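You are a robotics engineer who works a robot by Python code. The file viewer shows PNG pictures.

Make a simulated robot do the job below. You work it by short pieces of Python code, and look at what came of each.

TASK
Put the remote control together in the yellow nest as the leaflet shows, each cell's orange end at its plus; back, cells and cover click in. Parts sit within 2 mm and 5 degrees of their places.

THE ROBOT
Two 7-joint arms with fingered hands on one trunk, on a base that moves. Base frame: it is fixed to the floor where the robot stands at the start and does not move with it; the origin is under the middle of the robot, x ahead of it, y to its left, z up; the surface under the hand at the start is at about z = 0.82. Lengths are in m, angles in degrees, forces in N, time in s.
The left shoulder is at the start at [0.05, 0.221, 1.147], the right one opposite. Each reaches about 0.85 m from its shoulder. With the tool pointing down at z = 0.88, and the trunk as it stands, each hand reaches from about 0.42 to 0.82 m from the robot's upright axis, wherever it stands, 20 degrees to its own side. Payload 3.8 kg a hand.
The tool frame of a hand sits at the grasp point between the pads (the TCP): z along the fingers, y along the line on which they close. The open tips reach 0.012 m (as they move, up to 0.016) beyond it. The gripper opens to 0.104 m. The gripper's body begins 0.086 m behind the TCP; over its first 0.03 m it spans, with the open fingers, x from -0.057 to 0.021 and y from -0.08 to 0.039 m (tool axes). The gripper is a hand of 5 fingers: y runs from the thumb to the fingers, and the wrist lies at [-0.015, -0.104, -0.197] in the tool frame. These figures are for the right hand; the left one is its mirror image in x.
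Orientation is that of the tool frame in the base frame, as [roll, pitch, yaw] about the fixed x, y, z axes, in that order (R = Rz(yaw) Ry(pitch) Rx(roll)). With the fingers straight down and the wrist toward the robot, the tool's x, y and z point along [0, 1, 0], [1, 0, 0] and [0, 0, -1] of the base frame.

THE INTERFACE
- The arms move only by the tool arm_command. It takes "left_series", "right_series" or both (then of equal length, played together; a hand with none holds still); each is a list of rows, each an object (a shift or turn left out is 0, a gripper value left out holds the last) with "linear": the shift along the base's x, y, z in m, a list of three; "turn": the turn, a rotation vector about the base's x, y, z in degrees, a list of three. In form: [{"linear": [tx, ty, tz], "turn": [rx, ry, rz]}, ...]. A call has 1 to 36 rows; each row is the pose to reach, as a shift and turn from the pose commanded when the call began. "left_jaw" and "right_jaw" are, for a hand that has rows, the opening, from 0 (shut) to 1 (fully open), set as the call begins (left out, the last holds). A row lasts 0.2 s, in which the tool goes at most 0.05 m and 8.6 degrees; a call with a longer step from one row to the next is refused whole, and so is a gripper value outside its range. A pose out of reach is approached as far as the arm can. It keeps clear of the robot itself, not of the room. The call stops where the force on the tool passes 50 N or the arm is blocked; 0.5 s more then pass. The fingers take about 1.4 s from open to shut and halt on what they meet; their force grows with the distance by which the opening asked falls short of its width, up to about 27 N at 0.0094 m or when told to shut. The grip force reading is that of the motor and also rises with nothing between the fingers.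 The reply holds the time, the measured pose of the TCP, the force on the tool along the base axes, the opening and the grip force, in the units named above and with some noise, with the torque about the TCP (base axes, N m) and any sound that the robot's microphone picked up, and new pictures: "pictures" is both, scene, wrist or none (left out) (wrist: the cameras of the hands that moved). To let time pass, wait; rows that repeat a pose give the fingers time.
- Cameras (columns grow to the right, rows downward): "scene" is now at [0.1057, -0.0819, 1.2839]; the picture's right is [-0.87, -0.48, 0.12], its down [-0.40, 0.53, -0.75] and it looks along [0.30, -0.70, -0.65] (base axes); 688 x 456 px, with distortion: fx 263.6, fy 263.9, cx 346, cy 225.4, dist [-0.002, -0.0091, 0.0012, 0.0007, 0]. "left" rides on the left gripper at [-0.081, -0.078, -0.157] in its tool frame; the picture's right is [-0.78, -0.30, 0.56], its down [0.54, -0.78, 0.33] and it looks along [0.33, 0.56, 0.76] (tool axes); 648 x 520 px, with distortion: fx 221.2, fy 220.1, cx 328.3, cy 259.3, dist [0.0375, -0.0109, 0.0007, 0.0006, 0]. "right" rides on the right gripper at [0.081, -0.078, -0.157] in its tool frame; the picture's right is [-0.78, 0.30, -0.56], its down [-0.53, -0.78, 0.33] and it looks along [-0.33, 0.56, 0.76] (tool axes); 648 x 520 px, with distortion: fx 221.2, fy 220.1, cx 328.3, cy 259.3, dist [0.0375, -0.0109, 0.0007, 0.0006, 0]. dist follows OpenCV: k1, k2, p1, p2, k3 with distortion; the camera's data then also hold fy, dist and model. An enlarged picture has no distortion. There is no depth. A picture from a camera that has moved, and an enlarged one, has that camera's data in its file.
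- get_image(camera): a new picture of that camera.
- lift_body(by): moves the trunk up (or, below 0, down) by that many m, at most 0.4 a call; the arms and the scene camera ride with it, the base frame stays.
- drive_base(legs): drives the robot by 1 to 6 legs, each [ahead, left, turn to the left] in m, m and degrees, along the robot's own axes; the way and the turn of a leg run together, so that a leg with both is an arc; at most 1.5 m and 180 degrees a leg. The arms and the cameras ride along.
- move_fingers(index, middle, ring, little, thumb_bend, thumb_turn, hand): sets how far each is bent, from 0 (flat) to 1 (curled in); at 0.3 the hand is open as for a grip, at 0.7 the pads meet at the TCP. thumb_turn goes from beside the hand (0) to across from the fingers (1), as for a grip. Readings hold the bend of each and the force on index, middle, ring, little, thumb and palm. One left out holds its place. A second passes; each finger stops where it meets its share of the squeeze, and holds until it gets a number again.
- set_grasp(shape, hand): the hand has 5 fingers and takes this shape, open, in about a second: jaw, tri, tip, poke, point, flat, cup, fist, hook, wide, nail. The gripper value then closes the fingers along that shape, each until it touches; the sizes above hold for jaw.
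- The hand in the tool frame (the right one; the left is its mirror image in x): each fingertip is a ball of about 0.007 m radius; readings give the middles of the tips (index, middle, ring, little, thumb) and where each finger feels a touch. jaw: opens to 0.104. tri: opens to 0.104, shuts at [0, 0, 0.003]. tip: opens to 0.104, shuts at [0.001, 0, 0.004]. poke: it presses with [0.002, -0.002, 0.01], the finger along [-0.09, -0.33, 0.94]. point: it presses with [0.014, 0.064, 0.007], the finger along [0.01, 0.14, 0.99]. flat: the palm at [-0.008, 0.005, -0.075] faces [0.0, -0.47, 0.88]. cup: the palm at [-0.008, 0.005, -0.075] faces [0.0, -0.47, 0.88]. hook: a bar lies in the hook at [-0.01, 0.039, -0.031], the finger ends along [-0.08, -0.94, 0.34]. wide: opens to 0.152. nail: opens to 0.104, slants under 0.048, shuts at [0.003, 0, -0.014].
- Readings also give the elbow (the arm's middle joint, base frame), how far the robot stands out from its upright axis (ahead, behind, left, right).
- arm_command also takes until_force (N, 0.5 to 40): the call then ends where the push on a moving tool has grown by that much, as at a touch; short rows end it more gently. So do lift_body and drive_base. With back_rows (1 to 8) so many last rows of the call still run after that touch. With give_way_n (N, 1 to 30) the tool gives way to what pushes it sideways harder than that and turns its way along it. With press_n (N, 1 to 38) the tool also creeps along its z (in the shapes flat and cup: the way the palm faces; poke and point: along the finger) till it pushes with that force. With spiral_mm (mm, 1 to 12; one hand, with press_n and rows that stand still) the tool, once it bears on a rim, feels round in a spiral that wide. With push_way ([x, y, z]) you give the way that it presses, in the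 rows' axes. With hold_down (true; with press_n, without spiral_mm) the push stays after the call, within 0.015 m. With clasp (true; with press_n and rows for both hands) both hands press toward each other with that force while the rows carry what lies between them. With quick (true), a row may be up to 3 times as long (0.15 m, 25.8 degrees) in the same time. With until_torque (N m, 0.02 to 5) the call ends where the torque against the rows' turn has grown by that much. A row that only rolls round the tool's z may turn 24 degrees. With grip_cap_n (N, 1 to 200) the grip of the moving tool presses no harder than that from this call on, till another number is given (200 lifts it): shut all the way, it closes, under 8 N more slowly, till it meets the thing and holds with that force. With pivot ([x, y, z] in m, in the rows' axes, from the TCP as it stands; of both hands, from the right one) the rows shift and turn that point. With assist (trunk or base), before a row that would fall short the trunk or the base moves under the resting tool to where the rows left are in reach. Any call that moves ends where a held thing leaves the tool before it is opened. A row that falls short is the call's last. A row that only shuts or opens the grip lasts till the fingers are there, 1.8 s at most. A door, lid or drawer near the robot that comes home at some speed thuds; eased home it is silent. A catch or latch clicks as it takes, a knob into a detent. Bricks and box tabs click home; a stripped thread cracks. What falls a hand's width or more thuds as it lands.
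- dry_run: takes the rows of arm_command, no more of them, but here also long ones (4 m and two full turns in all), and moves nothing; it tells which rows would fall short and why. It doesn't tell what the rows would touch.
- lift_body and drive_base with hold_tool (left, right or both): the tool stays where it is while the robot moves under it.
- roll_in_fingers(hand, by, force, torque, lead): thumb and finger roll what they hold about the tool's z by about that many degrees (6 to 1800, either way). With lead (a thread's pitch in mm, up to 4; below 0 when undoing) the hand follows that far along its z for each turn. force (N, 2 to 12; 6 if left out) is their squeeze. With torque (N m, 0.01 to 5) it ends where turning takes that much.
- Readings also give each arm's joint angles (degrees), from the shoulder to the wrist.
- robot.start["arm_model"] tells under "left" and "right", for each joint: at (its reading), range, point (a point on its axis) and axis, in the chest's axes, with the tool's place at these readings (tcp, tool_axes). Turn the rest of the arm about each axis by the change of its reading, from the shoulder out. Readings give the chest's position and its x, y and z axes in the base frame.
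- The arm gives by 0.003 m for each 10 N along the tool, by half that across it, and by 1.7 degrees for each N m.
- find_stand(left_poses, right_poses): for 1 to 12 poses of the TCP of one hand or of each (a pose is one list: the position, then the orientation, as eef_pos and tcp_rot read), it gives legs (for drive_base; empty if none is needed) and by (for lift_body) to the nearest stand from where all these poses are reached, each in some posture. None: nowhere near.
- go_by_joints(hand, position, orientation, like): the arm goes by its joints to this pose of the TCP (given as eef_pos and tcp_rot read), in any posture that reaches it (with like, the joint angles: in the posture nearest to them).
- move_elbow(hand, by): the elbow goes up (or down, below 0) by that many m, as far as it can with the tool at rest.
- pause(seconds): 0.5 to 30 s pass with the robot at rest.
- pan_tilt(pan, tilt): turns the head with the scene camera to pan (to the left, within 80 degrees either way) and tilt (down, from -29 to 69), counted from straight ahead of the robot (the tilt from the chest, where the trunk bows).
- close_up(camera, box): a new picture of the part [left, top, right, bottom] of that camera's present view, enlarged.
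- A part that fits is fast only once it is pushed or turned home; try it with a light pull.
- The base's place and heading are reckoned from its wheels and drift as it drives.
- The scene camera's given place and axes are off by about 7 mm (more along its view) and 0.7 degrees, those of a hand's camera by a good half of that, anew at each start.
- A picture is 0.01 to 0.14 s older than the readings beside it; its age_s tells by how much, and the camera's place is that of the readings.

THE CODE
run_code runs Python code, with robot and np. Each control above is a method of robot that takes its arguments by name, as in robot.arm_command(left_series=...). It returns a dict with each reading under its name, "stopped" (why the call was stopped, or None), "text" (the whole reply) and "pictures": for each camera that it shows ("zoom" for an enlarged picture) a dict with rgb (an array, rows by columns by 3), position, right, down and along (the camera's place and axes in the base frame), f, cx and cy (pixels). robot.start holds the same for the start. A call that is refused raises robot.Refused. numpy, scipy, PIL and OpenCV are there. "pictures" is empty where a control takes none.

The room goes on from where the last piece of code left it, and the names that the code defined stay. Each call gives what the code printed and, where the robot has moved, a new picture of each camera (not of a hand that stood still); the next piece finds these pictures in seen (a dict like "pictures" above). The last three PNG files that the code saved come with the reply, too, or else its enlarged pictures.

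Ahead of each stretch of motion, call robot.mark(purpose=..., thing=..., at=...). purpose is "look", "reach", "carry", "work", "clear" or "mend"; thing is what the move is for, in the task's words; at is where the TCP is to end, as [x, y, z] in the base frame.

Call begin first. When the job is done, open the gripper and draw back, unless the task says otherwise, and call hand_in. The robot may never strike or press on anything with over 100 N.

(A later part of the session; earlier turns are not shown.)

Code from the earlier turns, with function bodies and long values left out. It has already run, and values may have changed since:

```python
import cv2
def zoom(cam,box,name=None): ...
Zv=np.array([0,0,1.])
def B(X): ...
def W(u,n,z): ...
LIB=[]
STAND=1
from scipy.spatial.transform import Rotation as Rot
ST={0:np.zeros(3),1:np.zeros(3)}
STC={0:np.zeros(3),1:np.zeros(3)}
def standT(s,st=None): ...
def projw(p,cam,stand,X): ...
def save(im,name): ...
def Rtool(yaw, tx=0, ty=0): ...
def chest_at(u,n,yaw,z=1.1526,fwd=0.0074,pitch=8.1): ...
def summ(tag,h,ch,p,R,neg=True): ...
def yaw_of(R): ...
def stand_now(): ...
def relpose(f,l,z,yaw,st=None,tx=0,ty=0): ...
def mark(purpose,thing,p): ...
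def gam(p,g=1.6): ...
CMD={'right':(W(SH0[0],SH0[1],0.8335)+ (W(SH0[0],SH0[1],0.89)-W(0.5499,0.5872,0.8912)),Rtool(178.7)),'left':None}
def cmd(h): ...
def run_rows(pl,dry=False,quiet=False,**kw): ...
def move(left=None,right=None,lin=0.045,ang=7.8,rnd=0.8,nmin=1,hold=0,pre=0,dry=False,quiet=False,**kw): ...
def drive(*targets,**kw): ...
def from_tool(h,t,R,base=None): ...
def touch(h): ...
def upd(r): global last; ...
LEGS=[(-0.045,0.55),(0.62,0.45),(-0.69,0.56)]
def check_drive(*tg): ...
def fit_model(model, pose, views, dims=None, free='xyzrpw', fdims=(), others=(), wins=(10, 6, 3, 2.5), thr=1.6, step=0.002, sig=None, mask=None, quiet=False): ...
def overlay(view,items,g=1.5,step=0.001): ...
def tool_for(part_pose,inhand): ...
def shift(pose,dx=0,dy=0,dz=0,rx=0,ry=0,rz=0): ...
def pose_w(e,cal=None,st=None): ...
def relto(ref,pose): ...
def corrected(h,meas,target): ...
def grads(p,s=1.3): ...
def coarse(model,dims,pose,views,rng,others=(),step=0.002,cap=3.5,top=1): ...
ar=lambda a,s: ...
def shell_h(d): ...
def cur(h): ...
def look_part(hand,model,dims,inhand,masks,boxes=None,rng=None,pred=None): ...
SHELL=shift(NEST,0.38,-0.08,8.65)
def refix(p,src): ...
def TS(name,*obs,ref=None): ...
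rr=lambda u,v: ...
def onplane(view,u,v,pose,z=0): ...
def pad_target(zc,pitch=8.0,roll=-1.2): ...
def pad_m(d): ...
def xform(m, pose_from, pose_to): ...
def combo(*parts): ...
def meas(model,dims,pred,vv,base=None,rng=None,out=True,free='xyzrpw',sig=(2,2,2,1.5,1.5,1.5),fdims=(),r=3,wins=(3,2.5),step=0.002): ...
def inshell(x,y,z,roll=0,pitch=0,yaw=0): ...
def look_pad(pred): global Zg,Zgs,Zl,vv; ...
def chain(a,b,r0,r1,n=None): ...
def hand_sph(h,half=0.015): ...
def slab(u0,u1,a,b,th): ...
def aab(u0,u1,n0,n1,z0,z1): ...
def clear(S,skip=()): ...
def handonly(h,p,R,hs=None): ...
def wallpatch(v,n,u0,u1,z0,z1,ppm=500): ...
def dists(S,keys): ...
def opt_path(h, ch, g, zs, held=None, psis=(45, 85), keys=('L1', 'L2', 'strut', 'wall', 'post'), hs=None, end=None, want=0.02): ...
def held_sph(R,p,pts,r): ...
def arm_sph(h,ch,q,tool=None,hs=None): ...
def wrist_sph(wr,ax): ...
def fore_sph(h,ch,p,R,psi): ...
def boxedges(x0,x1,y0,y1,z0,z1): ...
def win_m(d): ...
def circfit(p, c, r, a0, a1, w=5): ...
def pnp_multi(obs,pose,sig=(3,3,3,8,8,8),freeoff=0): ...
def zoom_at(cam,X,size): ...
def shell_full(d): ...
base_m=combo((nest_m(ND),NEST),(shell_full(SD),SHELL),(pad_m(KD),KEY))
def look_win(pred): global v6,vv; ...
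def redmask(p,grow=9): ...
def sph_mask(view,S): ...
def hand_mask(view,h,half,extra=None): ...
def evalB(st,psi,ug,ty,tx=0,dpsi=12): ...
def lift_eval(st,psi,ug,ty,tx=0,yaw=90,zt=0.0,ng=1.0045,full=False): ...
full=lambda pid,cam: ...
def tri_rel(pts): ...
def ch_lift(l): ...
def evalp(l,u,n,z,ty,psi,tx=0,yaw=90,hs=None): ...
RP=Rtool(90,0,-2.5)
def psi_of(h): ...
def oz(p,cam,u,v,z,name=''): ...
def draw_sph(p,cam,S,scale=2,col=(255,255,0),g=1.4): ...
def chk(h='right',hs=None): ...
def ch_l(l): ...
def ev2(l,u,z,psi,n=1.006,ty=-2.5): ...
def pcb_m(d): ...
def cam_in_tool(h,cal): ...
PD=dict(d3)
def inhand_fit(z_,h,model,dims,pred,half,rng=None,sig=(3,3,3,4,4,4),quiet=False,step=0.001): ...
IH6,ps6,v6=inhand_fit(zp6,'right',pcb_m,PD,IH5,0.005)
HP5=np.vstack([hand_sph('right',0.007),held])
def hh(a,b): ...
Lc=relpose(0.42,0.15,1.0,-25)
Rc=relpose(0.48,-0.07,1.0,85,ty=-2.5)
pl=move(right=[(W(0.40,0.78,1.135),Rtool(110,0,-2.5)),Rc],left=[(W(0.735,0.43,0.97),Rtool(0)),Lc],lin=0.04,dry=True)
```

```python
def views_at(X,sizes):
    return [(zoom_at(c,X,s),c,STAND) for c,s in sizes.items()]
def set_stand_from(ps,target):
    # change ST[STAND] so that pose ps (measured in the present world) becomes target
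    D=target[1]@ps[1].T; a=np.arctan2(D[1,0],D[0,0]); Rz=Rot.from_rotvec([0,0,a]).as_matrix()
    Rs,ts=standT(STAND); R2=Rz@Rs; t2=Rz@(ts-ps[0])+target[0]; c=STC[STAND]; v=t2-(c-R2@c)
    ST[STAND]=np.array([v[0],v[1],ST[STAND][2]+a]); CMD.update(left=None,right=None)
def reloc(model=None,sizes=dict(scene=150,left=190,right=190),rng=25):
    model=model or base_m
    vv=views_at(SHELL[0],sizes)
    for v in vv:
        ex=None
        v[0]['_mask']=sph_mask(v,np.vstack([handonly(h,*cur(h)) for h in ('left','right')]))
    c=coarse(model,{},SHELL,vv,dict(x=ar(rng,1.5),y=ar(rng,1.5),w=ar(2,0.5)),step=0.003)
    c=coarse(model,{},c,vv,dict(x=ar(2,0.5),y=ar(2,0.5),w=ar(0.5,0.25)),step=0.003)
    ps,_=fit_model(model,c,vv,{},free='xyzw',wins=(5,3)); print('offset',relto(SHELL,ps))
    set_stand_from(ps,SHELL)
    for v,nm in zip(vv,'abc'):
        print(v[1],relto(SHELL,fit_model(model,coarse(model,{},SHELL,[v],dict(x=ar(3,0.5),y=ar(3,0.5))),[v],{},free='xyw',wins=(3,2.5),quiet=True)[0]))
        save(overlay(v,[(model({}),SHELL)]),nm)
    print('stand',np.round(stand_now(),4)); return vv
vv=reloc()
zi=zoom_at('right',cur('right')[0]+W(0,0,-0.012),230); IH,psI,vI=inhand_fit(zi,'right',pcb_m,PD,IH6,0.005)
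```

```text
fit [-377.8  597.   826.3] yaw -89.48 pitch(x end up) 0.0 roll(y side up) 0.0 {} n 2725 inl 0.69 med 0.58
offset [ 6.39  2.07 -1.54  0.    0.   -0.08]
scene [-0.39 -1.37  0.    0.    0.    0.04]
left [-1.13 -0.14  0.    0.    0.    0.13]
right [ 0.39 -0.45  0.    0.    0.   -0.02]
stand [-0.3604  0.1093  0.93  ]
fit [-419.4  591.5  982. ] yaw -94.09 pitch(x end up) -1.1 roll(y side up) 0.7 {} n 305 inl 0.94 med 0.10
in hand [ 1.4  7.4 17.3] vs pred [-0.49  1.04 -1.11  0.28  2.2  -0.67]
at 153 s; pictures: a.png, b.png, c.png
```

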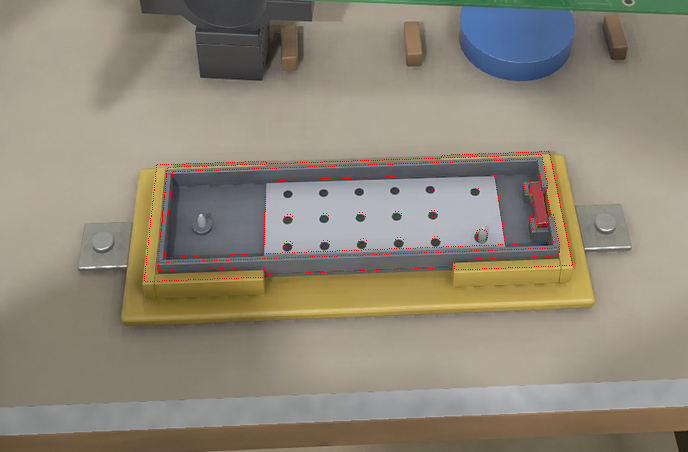

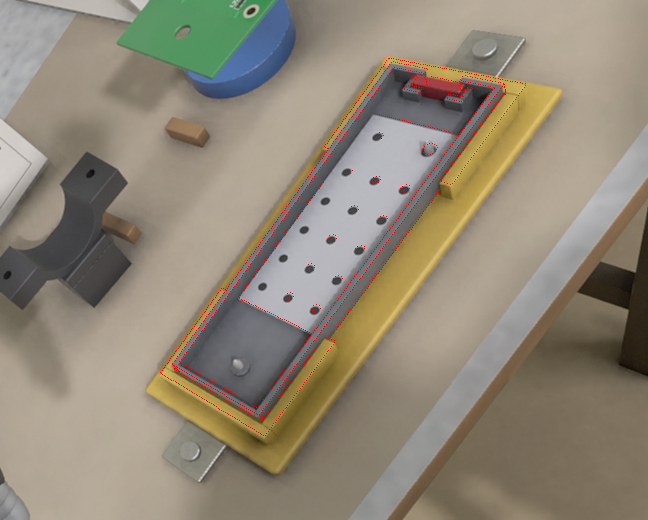

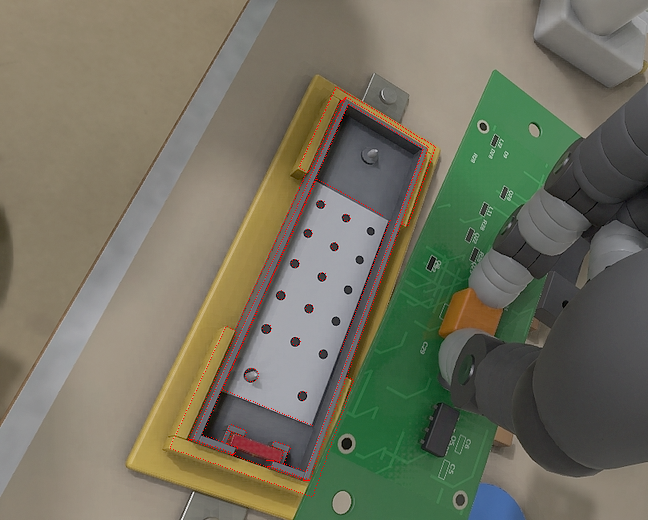

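```python
PX,PY=-4.4,-0.1
tg=tool_for(inshell(PX,PY,17.5),IH); print(B(tg[0]),yaw_of(tg[1]))
r=move(right=[(tg[0]+W(-0.005,0,0.05),tg[1]),tg],lin=0.035)
touch('right')
def views3(X,h_hold,half,sizes=dict(scene=130,left=170,right=270),held_other=None):
    vv=views_at(X,sizes)
    for v in vv:
        hand_mask(v,h_hold,half)
        m=v[0]['_mask']; o='left' if h_hold=='right' else 'right'
        v[0]['_mask']=m|sph_mask(v,handonly(o,*cur(o)))
    return vv
vv=views3(inshell(0,0,12)[0],'right',0.005)
pred=from_tool('right',*IH)
ps=meas(pcb_m,PD,pred,vv,step=0.0015)
```

```text
[-0.3742  0.5956  0.8628] 90.0087579805471
t 155.4 stopped: None
  right [-0.3743  0.5954  0.863 ] yaw 89.7 tilt [ 0.7 -1.9] F [ 0.9 -1.2 -0.5] w 0.0072 g 9.1 ff [8.5, 0.0, 0.0, 0.0, 8.3, 0.1] 
     q [69.6, 35.9, -68.0, 95.0, 88.4, -65.7, -39.4] elb [-0.728  0.391  1.039]
  > right joints allow a turn about the tool's z of: [160.0, -140.0]
right tips [[0.0016, 0.0112, 0.0044], [-0.008, -0.0023, -0.0581], [-0.0251, -0.0045, -0.0666], [-0.0367, -0.0049, -0.0693], [0.0006, -0.0113, 0.0036]] ['right_touch: [[0.0016, 0.0073, 0.0037], -, -, -, [0.0011, -0.0055, 0.0034]]']
fit [-367.8  596.   845.3] yaw -89.97 pitch(x end up) -0.0 roll(y side up) 0.4 {} n 688 inl 0.89 med 0.26
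pred [-4.39 -0.19 17.81  0.13  0.35 -0.28] 
meas [-3.69  1.25 17.52  0.39  0.04 -0.57]
   w/o scene [-3.68  0.88 18.31 -0.18  0.34 -0.42]
   w/o left [-3.65  1.33 17.31  0.72  0.43 -0.37]
   w/o right [-3.87  1.14 17.64  0.44 -0.28 -0.78]
at 155 s; pictures: scene, right, a.png, b.png, c.png
```

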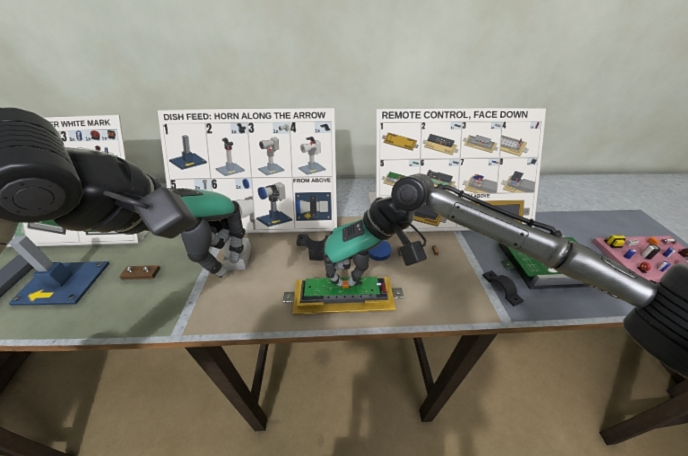

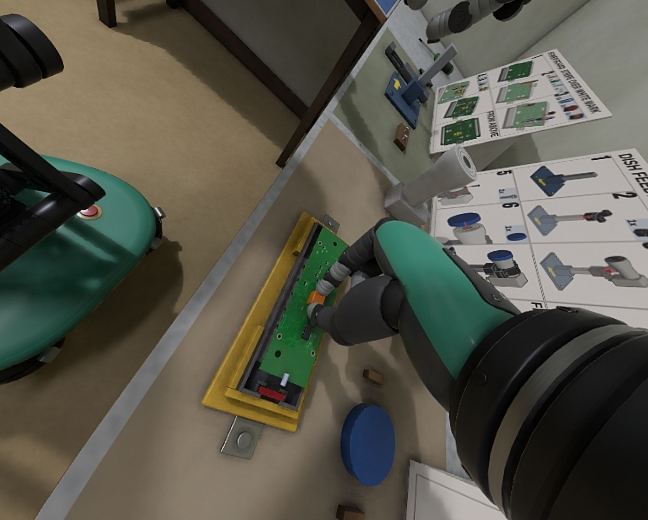

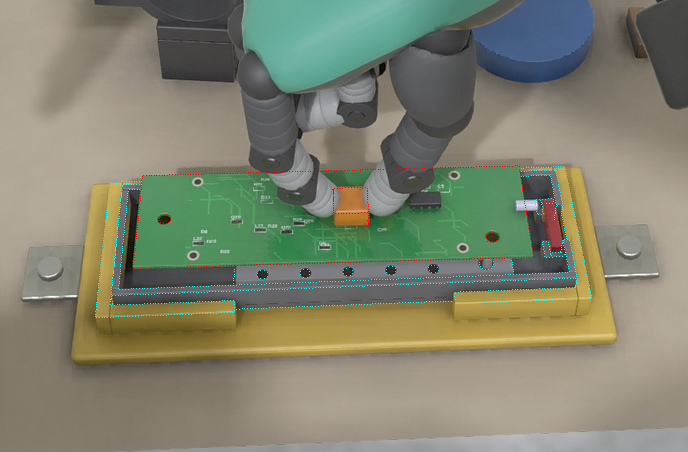

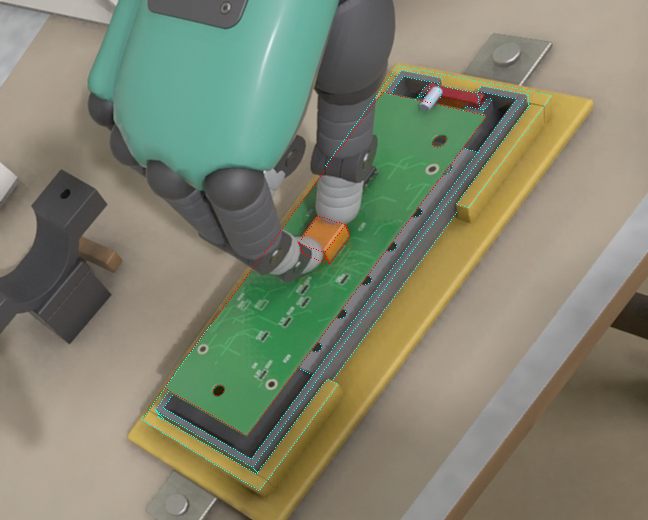

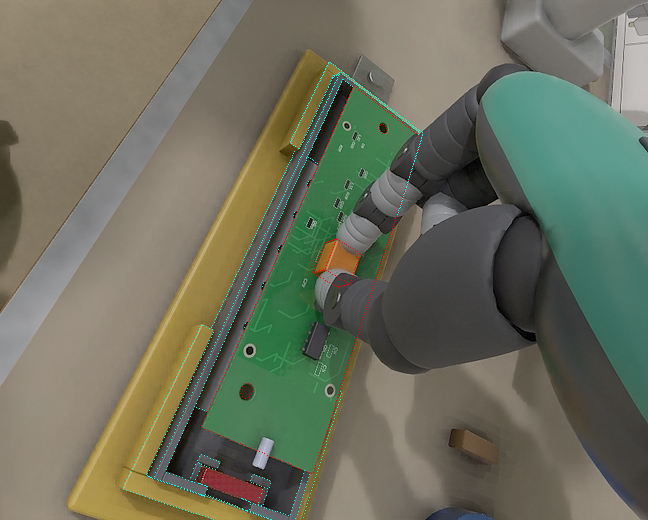

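```python
mask_pcb=None
tg=corrected('right',ps,inshell(PX,PY,12.4))
p0,R0=cmd('right')
r=run_rows({'right':[(tg[0]+W(0,0,0.003),tg[1]),(tg[0]+W(0,0,0.001),tg[1]),tg]})
vv=views3(inshell(0,0,12)[0],'right',0.005)
ps=meas(pcb_m,PD,inshell(PX,PY,12.4),vv,step=0.0015,rng=dict(x=ar(2,0.5),y=ar(2,0.5),z=ar(1.5,0.5),w=ar(0.6,0.3)))
for hx,hy in ((PD['h1'],PD['h1y']),(PD['h2'],PD['h2y'])): print('hole in shell',relto(SHELL,shift(ps,hx,hy,0))[:3])
```

```text
t 156.4 stopped: None
  right [-0.3727  0.5934  0.8584] yaw 90.7 tilt [ 1.3 -1.4] F [ 0.4 -0.7  0.5] w 0.0072 g 8.7 ff [8.4, 0.1, 0.0, 0.0, 8.4, 0.0] 
     q [69.5, 35.2, -68.3, 94.2, 88.6, -66.4, -40.4] elb [-0.723  0.396  1.036]
  > right joints allow a turn about the tool's z of: [160.0, -140.0]
fit [-366.1  593.2  841.1] yaw -88.93 pitch(x end up) 0.3 roll(y side up) -0.5 {} n 687 inl 0.90 med 0.24
pred [-4.4 -0.1 12.4  0.   0.   0. ] 
meas [-5.43 -1.56 13.26 -0.48 -0.35  0.47]
   w/o scene [-5.38 -1.56 13.33 -0.54 -0.28  0.46]
   w/o left [-5.39 -1.55 13.22 -0.54 -0.22  0.54]
   w/o right [-5.6  -1.49 13.16 -0.2  -0.8   0.29]
hole in shell [ 53.11 -12.93  13.71]
hole in shell [-68.22  -1.78  12.87]
at 156 s; pictures: scene, right, a.png, b.png, c.png
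```

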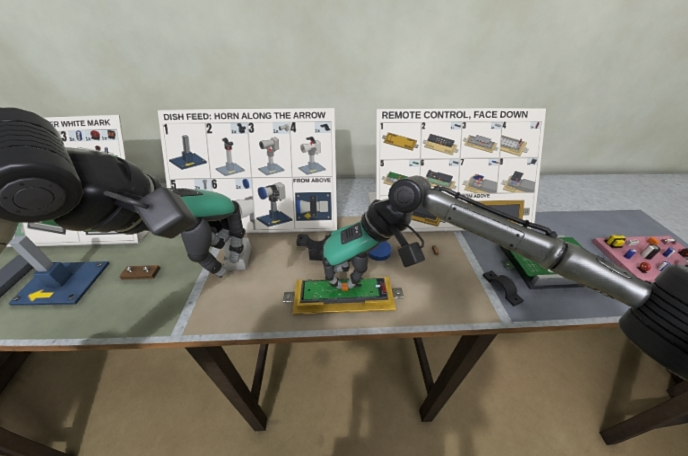

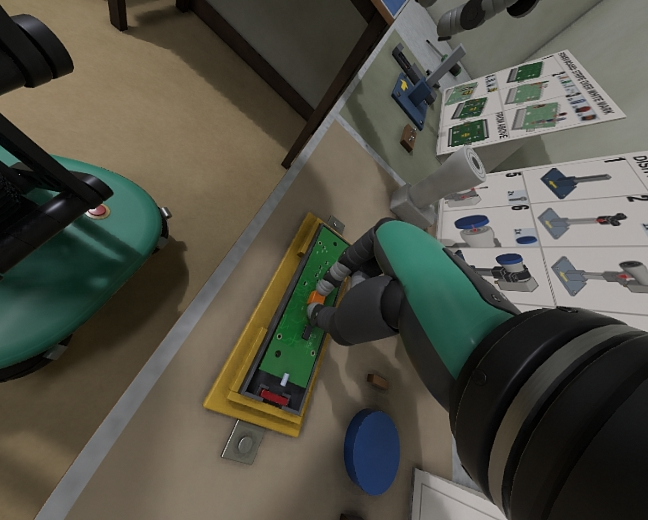

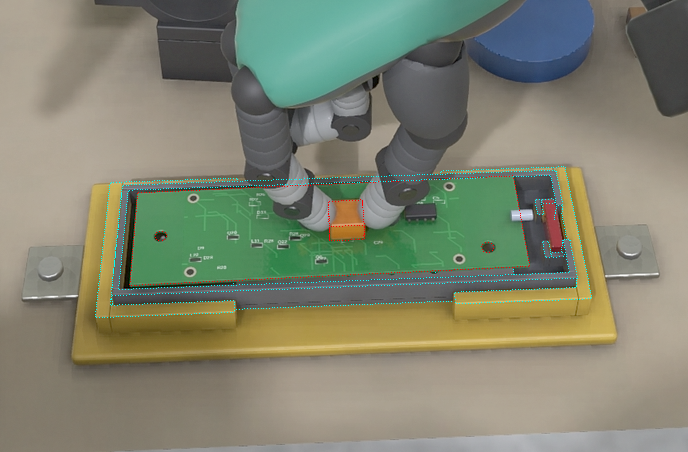

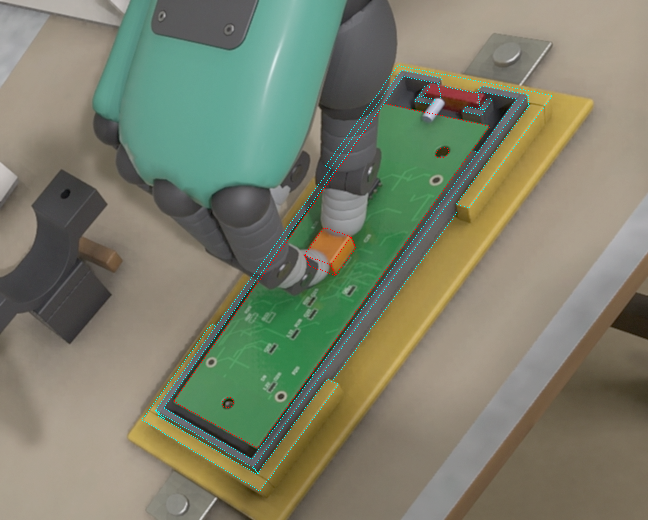

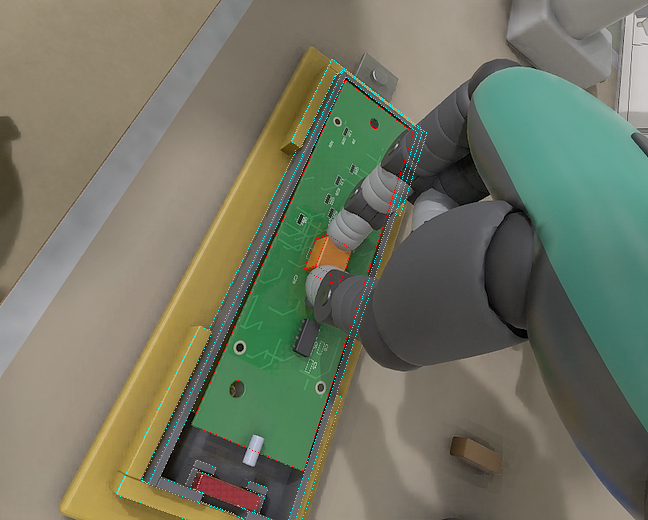

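```python
def part_corr(h,ps,target,gain=0.7,gz=1.0,grot=None):
    e=relto(SHELL,target)-relto(SHELL,ps); grot=gain if grot is None else grot
    c=relto(SHELL,ps)+e*np.array([gain,gain,gz,grot,grot,grot])
    return corrected(h,ps,(SHELL[0]+SHELL[1]@c[:3]/1000,SHELL[1]@Rot.from_rotvec(c[3:],degrees=True).as_matrix()))
tg=part_corr('right',ps,inshell(PX,PY,11.6),0.7,grot=0.6)
r=run_rows({'right':[(tg[0]+W(0,0,0.0008),tg[1]),tg]})
vv=views3(inshell(0,0,12)[0],'right',0.005)
ps=meas(pcb_m,PD,inshell(PX,PY,11.6),vv,step=0.0015,rng=dict(x=ar(2,0.5),y=ar(2,0.5),z=ar(1.5,0.5),w=ar(0.6,0.3)))
for hx,hy in ((PD['h1'],PD['h1y']),(PD['h2'],PD['h2y'])): print('hole in shell',relto(SHELL,shift(ps,hx,hy,0))[:3])
```

```text
t 157.2 stopped: None
  right [-0.3743  0.5934  0.858 ] yaw 90.1 tilt [ 0.7 -1.9] F [-0.   0.1  0. ] w 0.0072 g 9.1 ff [8.5, 0.1, 0.0, 0.0, 8.4, 0.0] 
     q [69.0, 35.7, -68.2, 94.8, 88.2, -65.4, -40.2] elb [-0.729  0.391  1.037]
  > right joints allow a turn about the tool's z of: [160.0, -140.0]
fit [-366.8  593.9  839.7] yaw -89.36 pitch(x end up) -0.1 roll(y side up) 0.1 {} n 683 inl 0.96 med 0.18
pred [-4.4 -0.1 11.6  0.   0.   0. ] 
meas [-4.71 -0.87 11.88  0.06  0.1   0.04]
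   w/o scene [-4.59 -0.84 11.83  0.1   0.22  0.07]
   w/o left [-4.62 -0.83 11.83 -0.02  0.28  0.11]
   w/o right [-4.85 -0.89 11.89  0.23 -0.16 -0.07]
hole in shell [ 53.74 -12.68  11.76]
hole in shell [-67.51  -0.62  11.99]
at 157 s; pictures: scene, a.png, b.png, c.png
```

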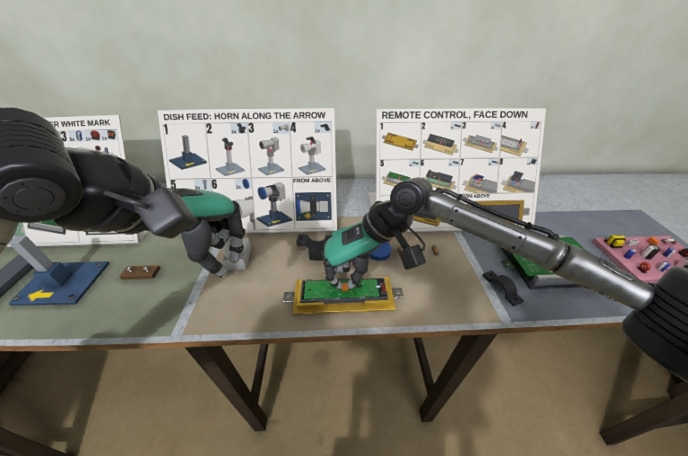

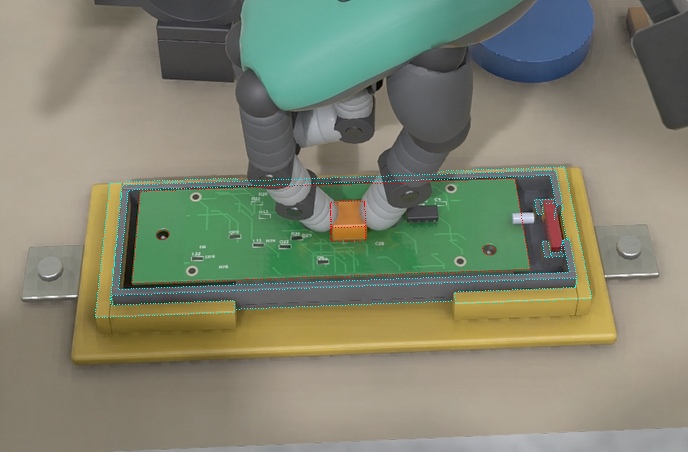

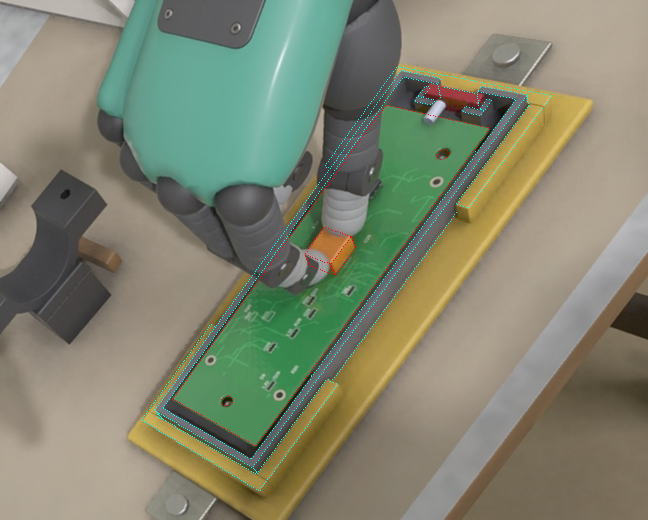

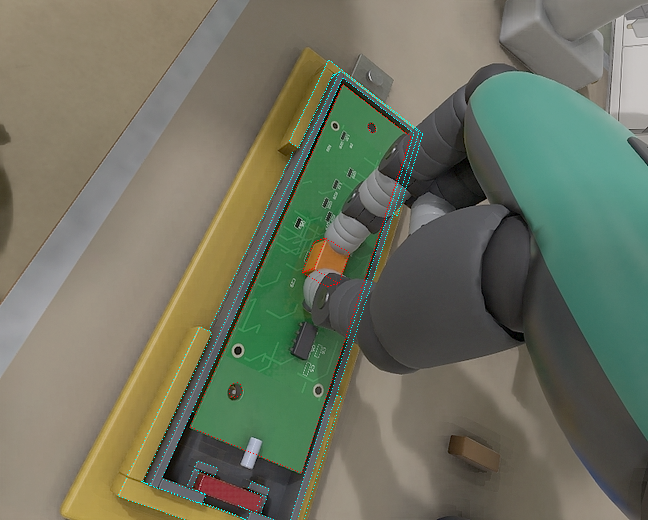

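```python
b=cmd('right')
rows=[(b[0]+SHELL[1]@np.array([0.0002,0.0005,0])-Zv*dz,b[1]) for dz in np.arange(0.001,0.0101,0.001)]
r=run_rows({'right':rows},until_force=2.0); touch('right')
vv=views3(inshell(0,0,8)[0],'right',0.005)
zz=relto(SHELL,from_tool('right',*IH))[2]; print(zz)
ps=meas(pcb_m,PD,inshell(PX,PY,max(zz,4.1)),vv,step=0.0015,rng=dict(x=ar(1.5,0.5),y=ar(1.5,0.5),z=ar(2,0.5),p=ar(2,1),w=ar(0.3,0.3)))
for hx,hy in ((PD['h1'],PD['h1y']),(PD['h2'],PD['h2y'])): print('hole in shell',relto(SHELL,shift(ps,hx,hy,0))[:3])
```

```text
t 159.9 stopped: stopped in row 10 (right hand): the force on the tool changed by as much as was asked; the commanded pose now lies on the row's line, as far along as the tool got
  right [-0.3735  0.5951  0.8489] yaw 90.2 tilt [ 0.7 -1.8] F [-0.8 -1.1  1.8] w 0.0074 g 9.1 ff [8.9, 0.0, 0.0, 0.0, 8.8, 0.0] 
     q [68.3, 35.4, -68.3, 93.8, 87.9, -64.9, -41.1] elb [-0.726  0.387  1.034]
  > right joints allow a turn about the tool's z of: [160.0, -140.0]
  > stopped in row 10 (right hand): the force on the tool changed by as much as was asked; the commanded pose now lies on the row's line, as far along as the tool got
right tips [[0.0016, 0.0112, 0.0044], [-0.008, -0.0023, -0.0581], [-0.0251, -0.0045, -0.0666], [-0.0367, -0.0049, -0.0693], [0.0014, -0.0119, 0.003]] ['right_touch: [[0.0002, 0.0068, 0.0048], -, -, -, [0.0005, -0.0064, 0.0043]]']
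3.67
fit [-367.   595.2  832.2] yaw -89.48 pitch(x end up) -0.1 roll(y side up) -0.2 {} n 484 inl 0.94 med 0.14
pred [-4.4 -0.1  4.1  0.   0.   0. ] 
meas [-4.52  0.38  4.39 -0.2   0.06 -0.08]
   w/o scene [-4.47  0.37  4.35 -0.33  0.1  -0.07]
   w/o left [-4.48  0.4   4.36 -0.15  0.17 -0.04]
   w/o right [-4.63  0.43  4.31 -0.02 -0.2  -0.19]
hole in shell [ 53.91 -11.55   4.37]
hole in shell [-67.31   0.75   4.46]
at 160 s; pictures: scene, right, a.png, b.png, c.png
```

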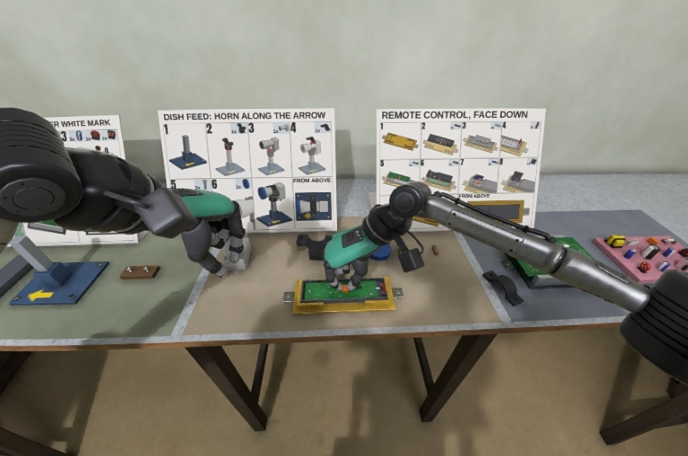

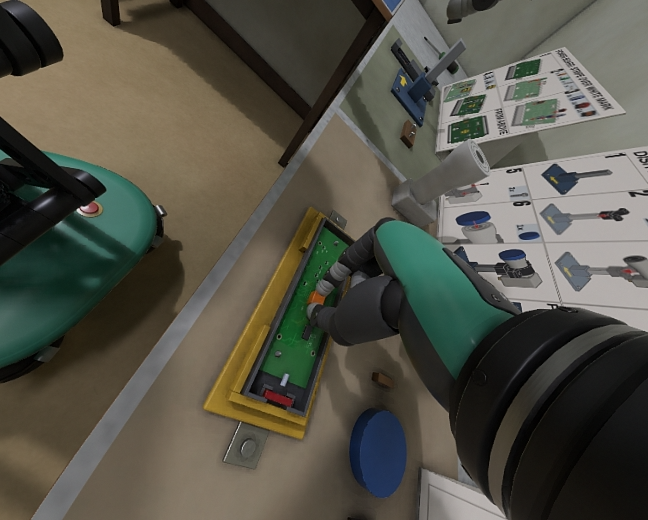

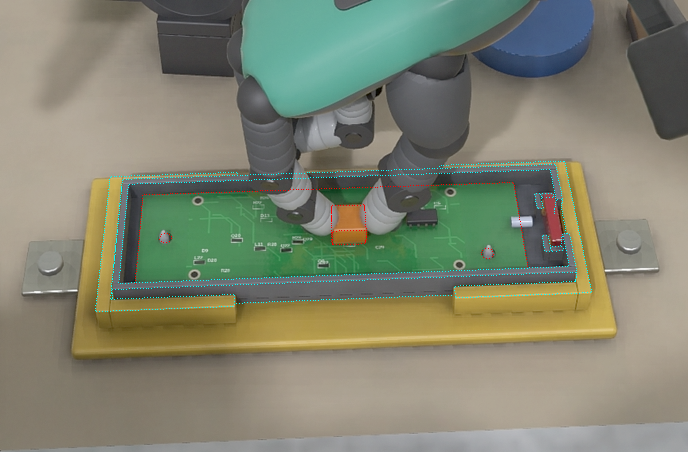

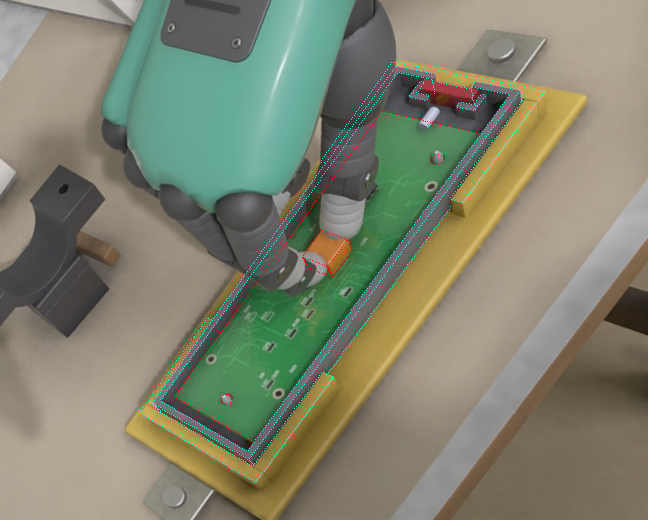

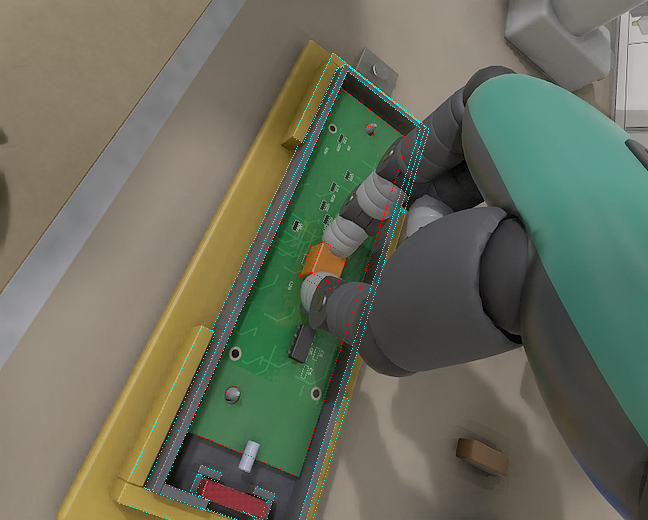

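```python
PCBP=ps
b=cur('right'); CMD['right']=b
up=(W(-0.44,0.57,1.0),Rtool(75))
mark('clear','green board',up[0])
r=run_rows({'right':[(b[0]+Zv*0.0005,b[1]),(b[0]+Zv*0.001,b[1])]},right_jaw=0.2)
touch('right')
vv=views3(inshell(0,0,8)[0],'right',0.011)
ps=meas(pcb_m,PD,PCBP,vv,step=0.0015,rng=dict(x=ar(1,0.5),y=ar(1,0.5),z=ar(1,0.5)),out=False)
```

```text
t 161.6 stopped: None
  right [-0.3747  0.5959  0.8494] yaw 90.2 tilt [ 0.7 -1.8] F [ 0.8  0.3 -0.1] w 0.0203 g 0.0 ff [0.0, 0.0, 0.0, 0.0, 0.0, 0.0] 
     q [68.4, 35.4, -68.3, 93.7, 88.0, -65.0, -41.2] elb [-0.726  0.387  1.034]
  > right joints allow a turn about the tool's z of: [160.0, -140.0]
right tips [[0.0004, 0.0185, 0.0032], [-0.0086, -0.0039, -0.05], [-0.0246, -0.0067, -0.0568], [-0.0363, -0.0098, -0.0612], [0.0006, -0.0177, 0.0027]] []
fit [-367.   595.2  832.2] yaw -89.37 pitch(x end up) -0.2 roll(y side up) -0.2 {} n 594 inl 0.92 med 0.22
pred [-4.52  0.38  4.39 -0.2   0.06 -0.08] 
meas [-4.43  0.38  4.36 -0.17  0.2   0.03]
   w/o scene [-4.41  0.38  4.32 -0.3   0.17  0.  ]
   w/o left [-4.43  0.47  4.19 -0.04  0.36  0.09]
   w/o right [-4.5   0.26  4.56 -0.05  0.2   0.06]
at 162 s; pictures: scene, right, 596_zoom.png, 597_zoom.png, 598_zoom.png
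```

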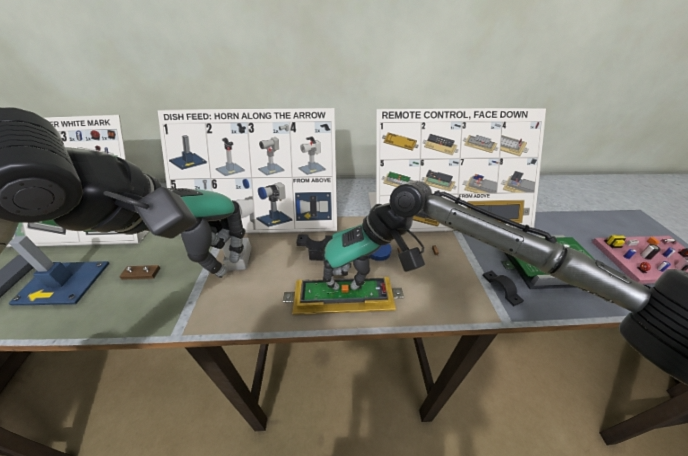

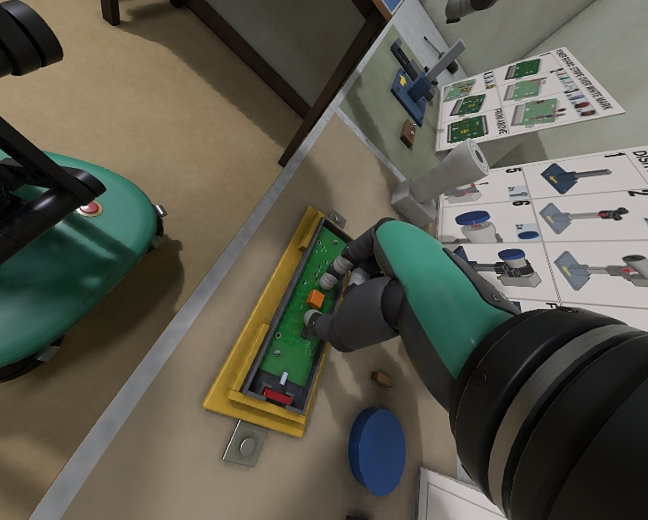

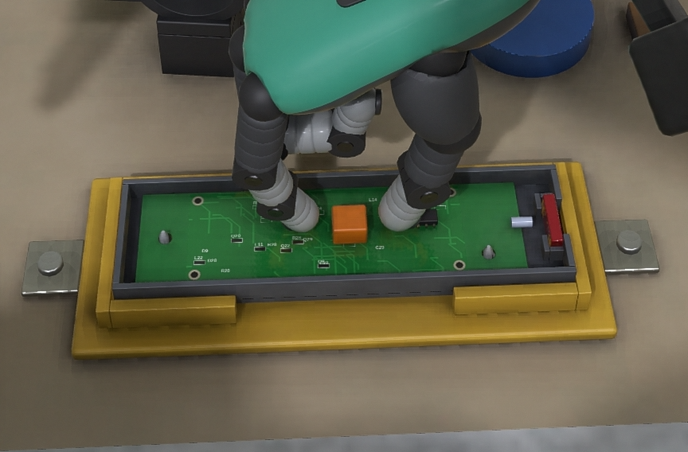

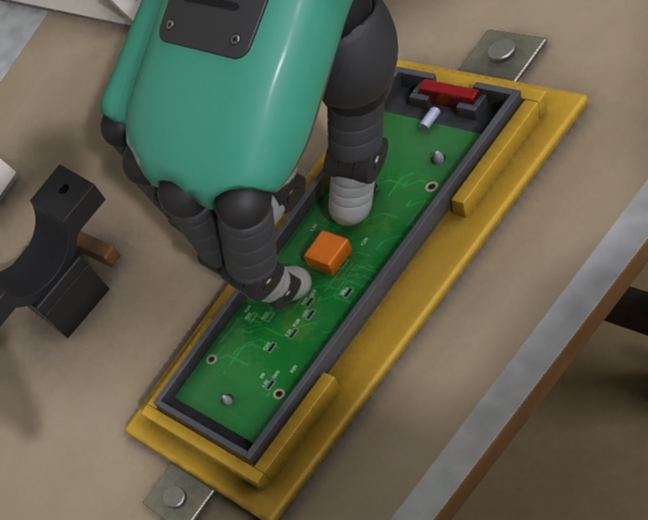

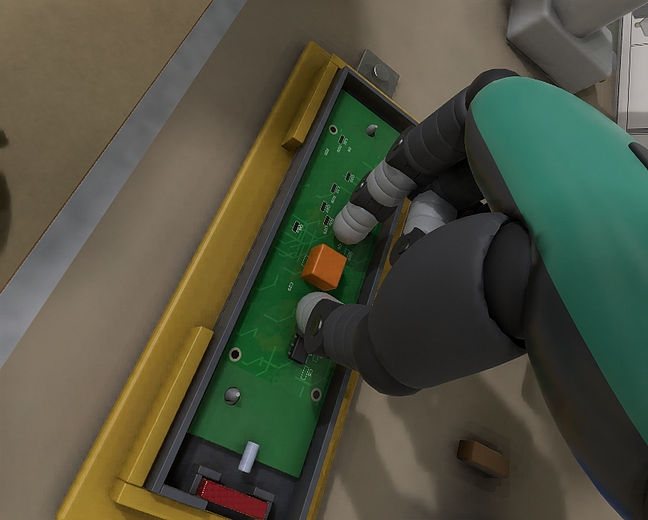

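```python
print(LEGS)
def cands(X,minf=0):
    out=[]
    for i,e in enumerate(LIB):
        uv=projw(e['p'],e['cam'],e['stand'],X)[0]; H,Wd=e['p']['rgb'].shape[:2]
        if 20<uv[0]<Wd-20 and 20<uv[1]<H-20:
            R,t=pose_w(e); out.append((round(e['p']['f']/np.linalg.norm(t-X)/1000,2),i,e['cam'],e['stand'],e['pid'],B(t).round(2).tolist()))
    return sorted(out,reverse=True)
for c in cands(W(0.61,0.5,0.15))[:14]: print(c)
print()
for c in cands(W(0.368,0.60,0.83))[:8]: print(c)
print()
for c in cands(W(0.505,0.70,0.825))[:8]: print(c)
z_=zoom('right',[60,0,420,290]); 
def draw_pts(p,cam,st,segs,g=1.8,scale=2):
    im=cv2.resize(np.ascontiguousarray(gam(p,g)),None,fx=scale,fy=scale,interpolation=cv2.INTER_CUBIC)
    for a,b in segs:
        for q in projw(p,cam,st,np.linspace(a,b,40)):
            if -1e3<q[0]<1e4: cv2.circle(im,(int((q[0]+.5)*scale),int((q[1]+.5)*scale)),1,(255,255,0),-1)
    return im
LS=[(W(u,n,0),W(u,n,0.78)) for u,n in LEGS]
save(draw_pts(z_,'right',STAND,LS),'legs1')
```

```text
[(-0.045, 0.55), (0.62, 0.45), (-0.69, 0.56)]
(np.float64(0.98), 69, 'scene', 2, 'sp1', [0.31, 0.39, 1.27])
(np.float64(0.7), 142, 'right', 4, 'rp1', [0.52, 0.61, 1.31])
(np.float64(0.69), 92, 'left', 2, 'l4', [0.61, 0.68, 1.02])
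(np.float64(0.65), 59, 'right', 2, 'rp1', [0.31, 0.68, 1.2])
(np.float64(0.64), 41, 'right', 1, 'r2', [-0.18, 0.38, 1.2])
(np.float64(0.63), 156, 'right', 4, 'rp2', [0.11, 0.91, 1.29])
(np.float64(0.63), 86, 'right', 2, 'r3', [0.47, 0.66, 1.05])
(np.float64(0.63), 85, 'right', 2, 'r3', [0.47, 0.66, 1.05])
(np.float64(0.57), 87, 'right', 2, 'r3', [0.47, 0.66, 1.05])
(np.float64(0.51), 38, 'left', 1, 'l2', [0.22, 0.42, 1.29])
(np.float64(0.51), 37, 'left', 1, 'l2', [0.22, 0.42, 1.29])
(np.float64(0.5), 23, 'left', 1, 'l1', [-0.1, 0.53, 1.3])
(np.float64(0.37), 141, 'left', 4, 'lp1', [0.65, 0.38, 1.24])
(np.float64(0.25), 88, 'left', 2, 'l4', [0.61, 0.68, 1.02])

(np.float64(2.5), 46, 'left', 1, 'l2', [0.22, 0.42, 1.29])
(np.float64(2.33), 83, 'right', 2, 'r3', [0.47, 0.66, 1.05])
(np.float64(1.87), 59, 'right', 2, 'rp1', [0.31, 0.68, 1.2])
(np.float64(1.51), 144, 'right', 4, 'rp1', [0.52, 0.61, 1.31])
(np.float64(1.46), 138, 'left', 4, 'lp1', [0.65, 0.38, 1.24])
(np.float64(1.34), 136, 'scene', 4, 'sp1', [0.32, 0.33, 1.51])
(np.float64(1.28), 154, 'right', 4, 'rp2', [0.11, 0.91, 1.29])
(np.float64(1.25), 39, 'right', 1, 'r2', [-0.18, 0.38, 1.2])

(np.float64(5.7), 101, 'scene', 2, 'sp1b', [0.31, 0.39, 1.27])
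(np.float64(3.67), 100, 'left', 2, 'l5', [0.59, 0.57, 1.14])
(np.float64(2.75), 80, 'scene', 2, 'sp1', [0.31, 0.39, 1.27])
(np.float64(2.73), 90, 'left', 2, 'l4', [0.61, 0.68, 1.02])
(np.float64(2.55), 85, 'right', 2, 'r3', [0.47, 0.66, 1.05])
(np.float64(2.17), 98, 'left', 2, 'l5', [0.59, 0.57, 1.14])
(np.float64(2.07), 55, 'left', 2, 'lp1', [0.64, 0.44, 1.29])
(np.float64(2.05), 54, 'left', 2, 'lp1', [0.64, 0.44, 1.29])
at 162 s; pictures: legs1.png
```

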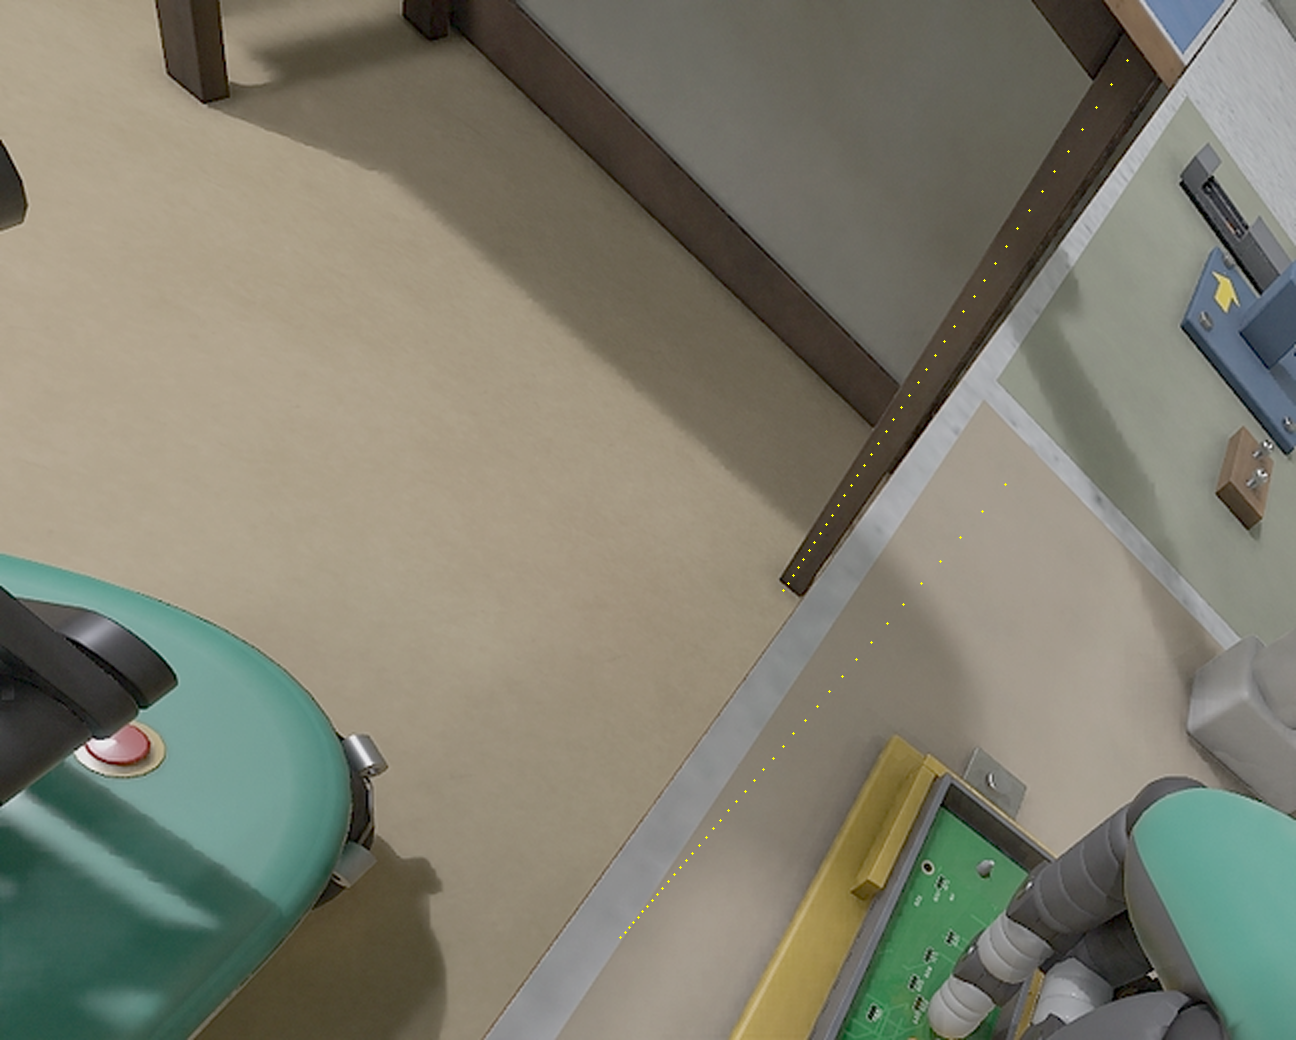

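```python
LS2=LS+[(W(0.60,0.55,0),W(0.60,0.55,0.78))]
ims=[draw_pts(LIB[i]['p'],LIB[i]['cam'],LIB[i]['stand'],LS2,scale=1) for i in (69,141,88,41)]
ims=[cv2.copyMakeBorder(a,0,520-a.shape[0],0,688-a.shape[1],0) for a in ims]
save(np.vstack([np.hstack(ims[:2]),np.hstack(ims[2:])]),'legs2')
ims=[gam(LIB[i]['p'],2.0) for i in (46,83,59,144)]
save(np.vstack([np.hstack(ims[:2]),np.hstack(ims[2:])]),'backs')
z_=zoom('right',[250,20,350,190]); save(gam(z_,2.0),'legs3')
```

```text
at 162 s; pictures: legs2.png, backs.png, legs3.png
```

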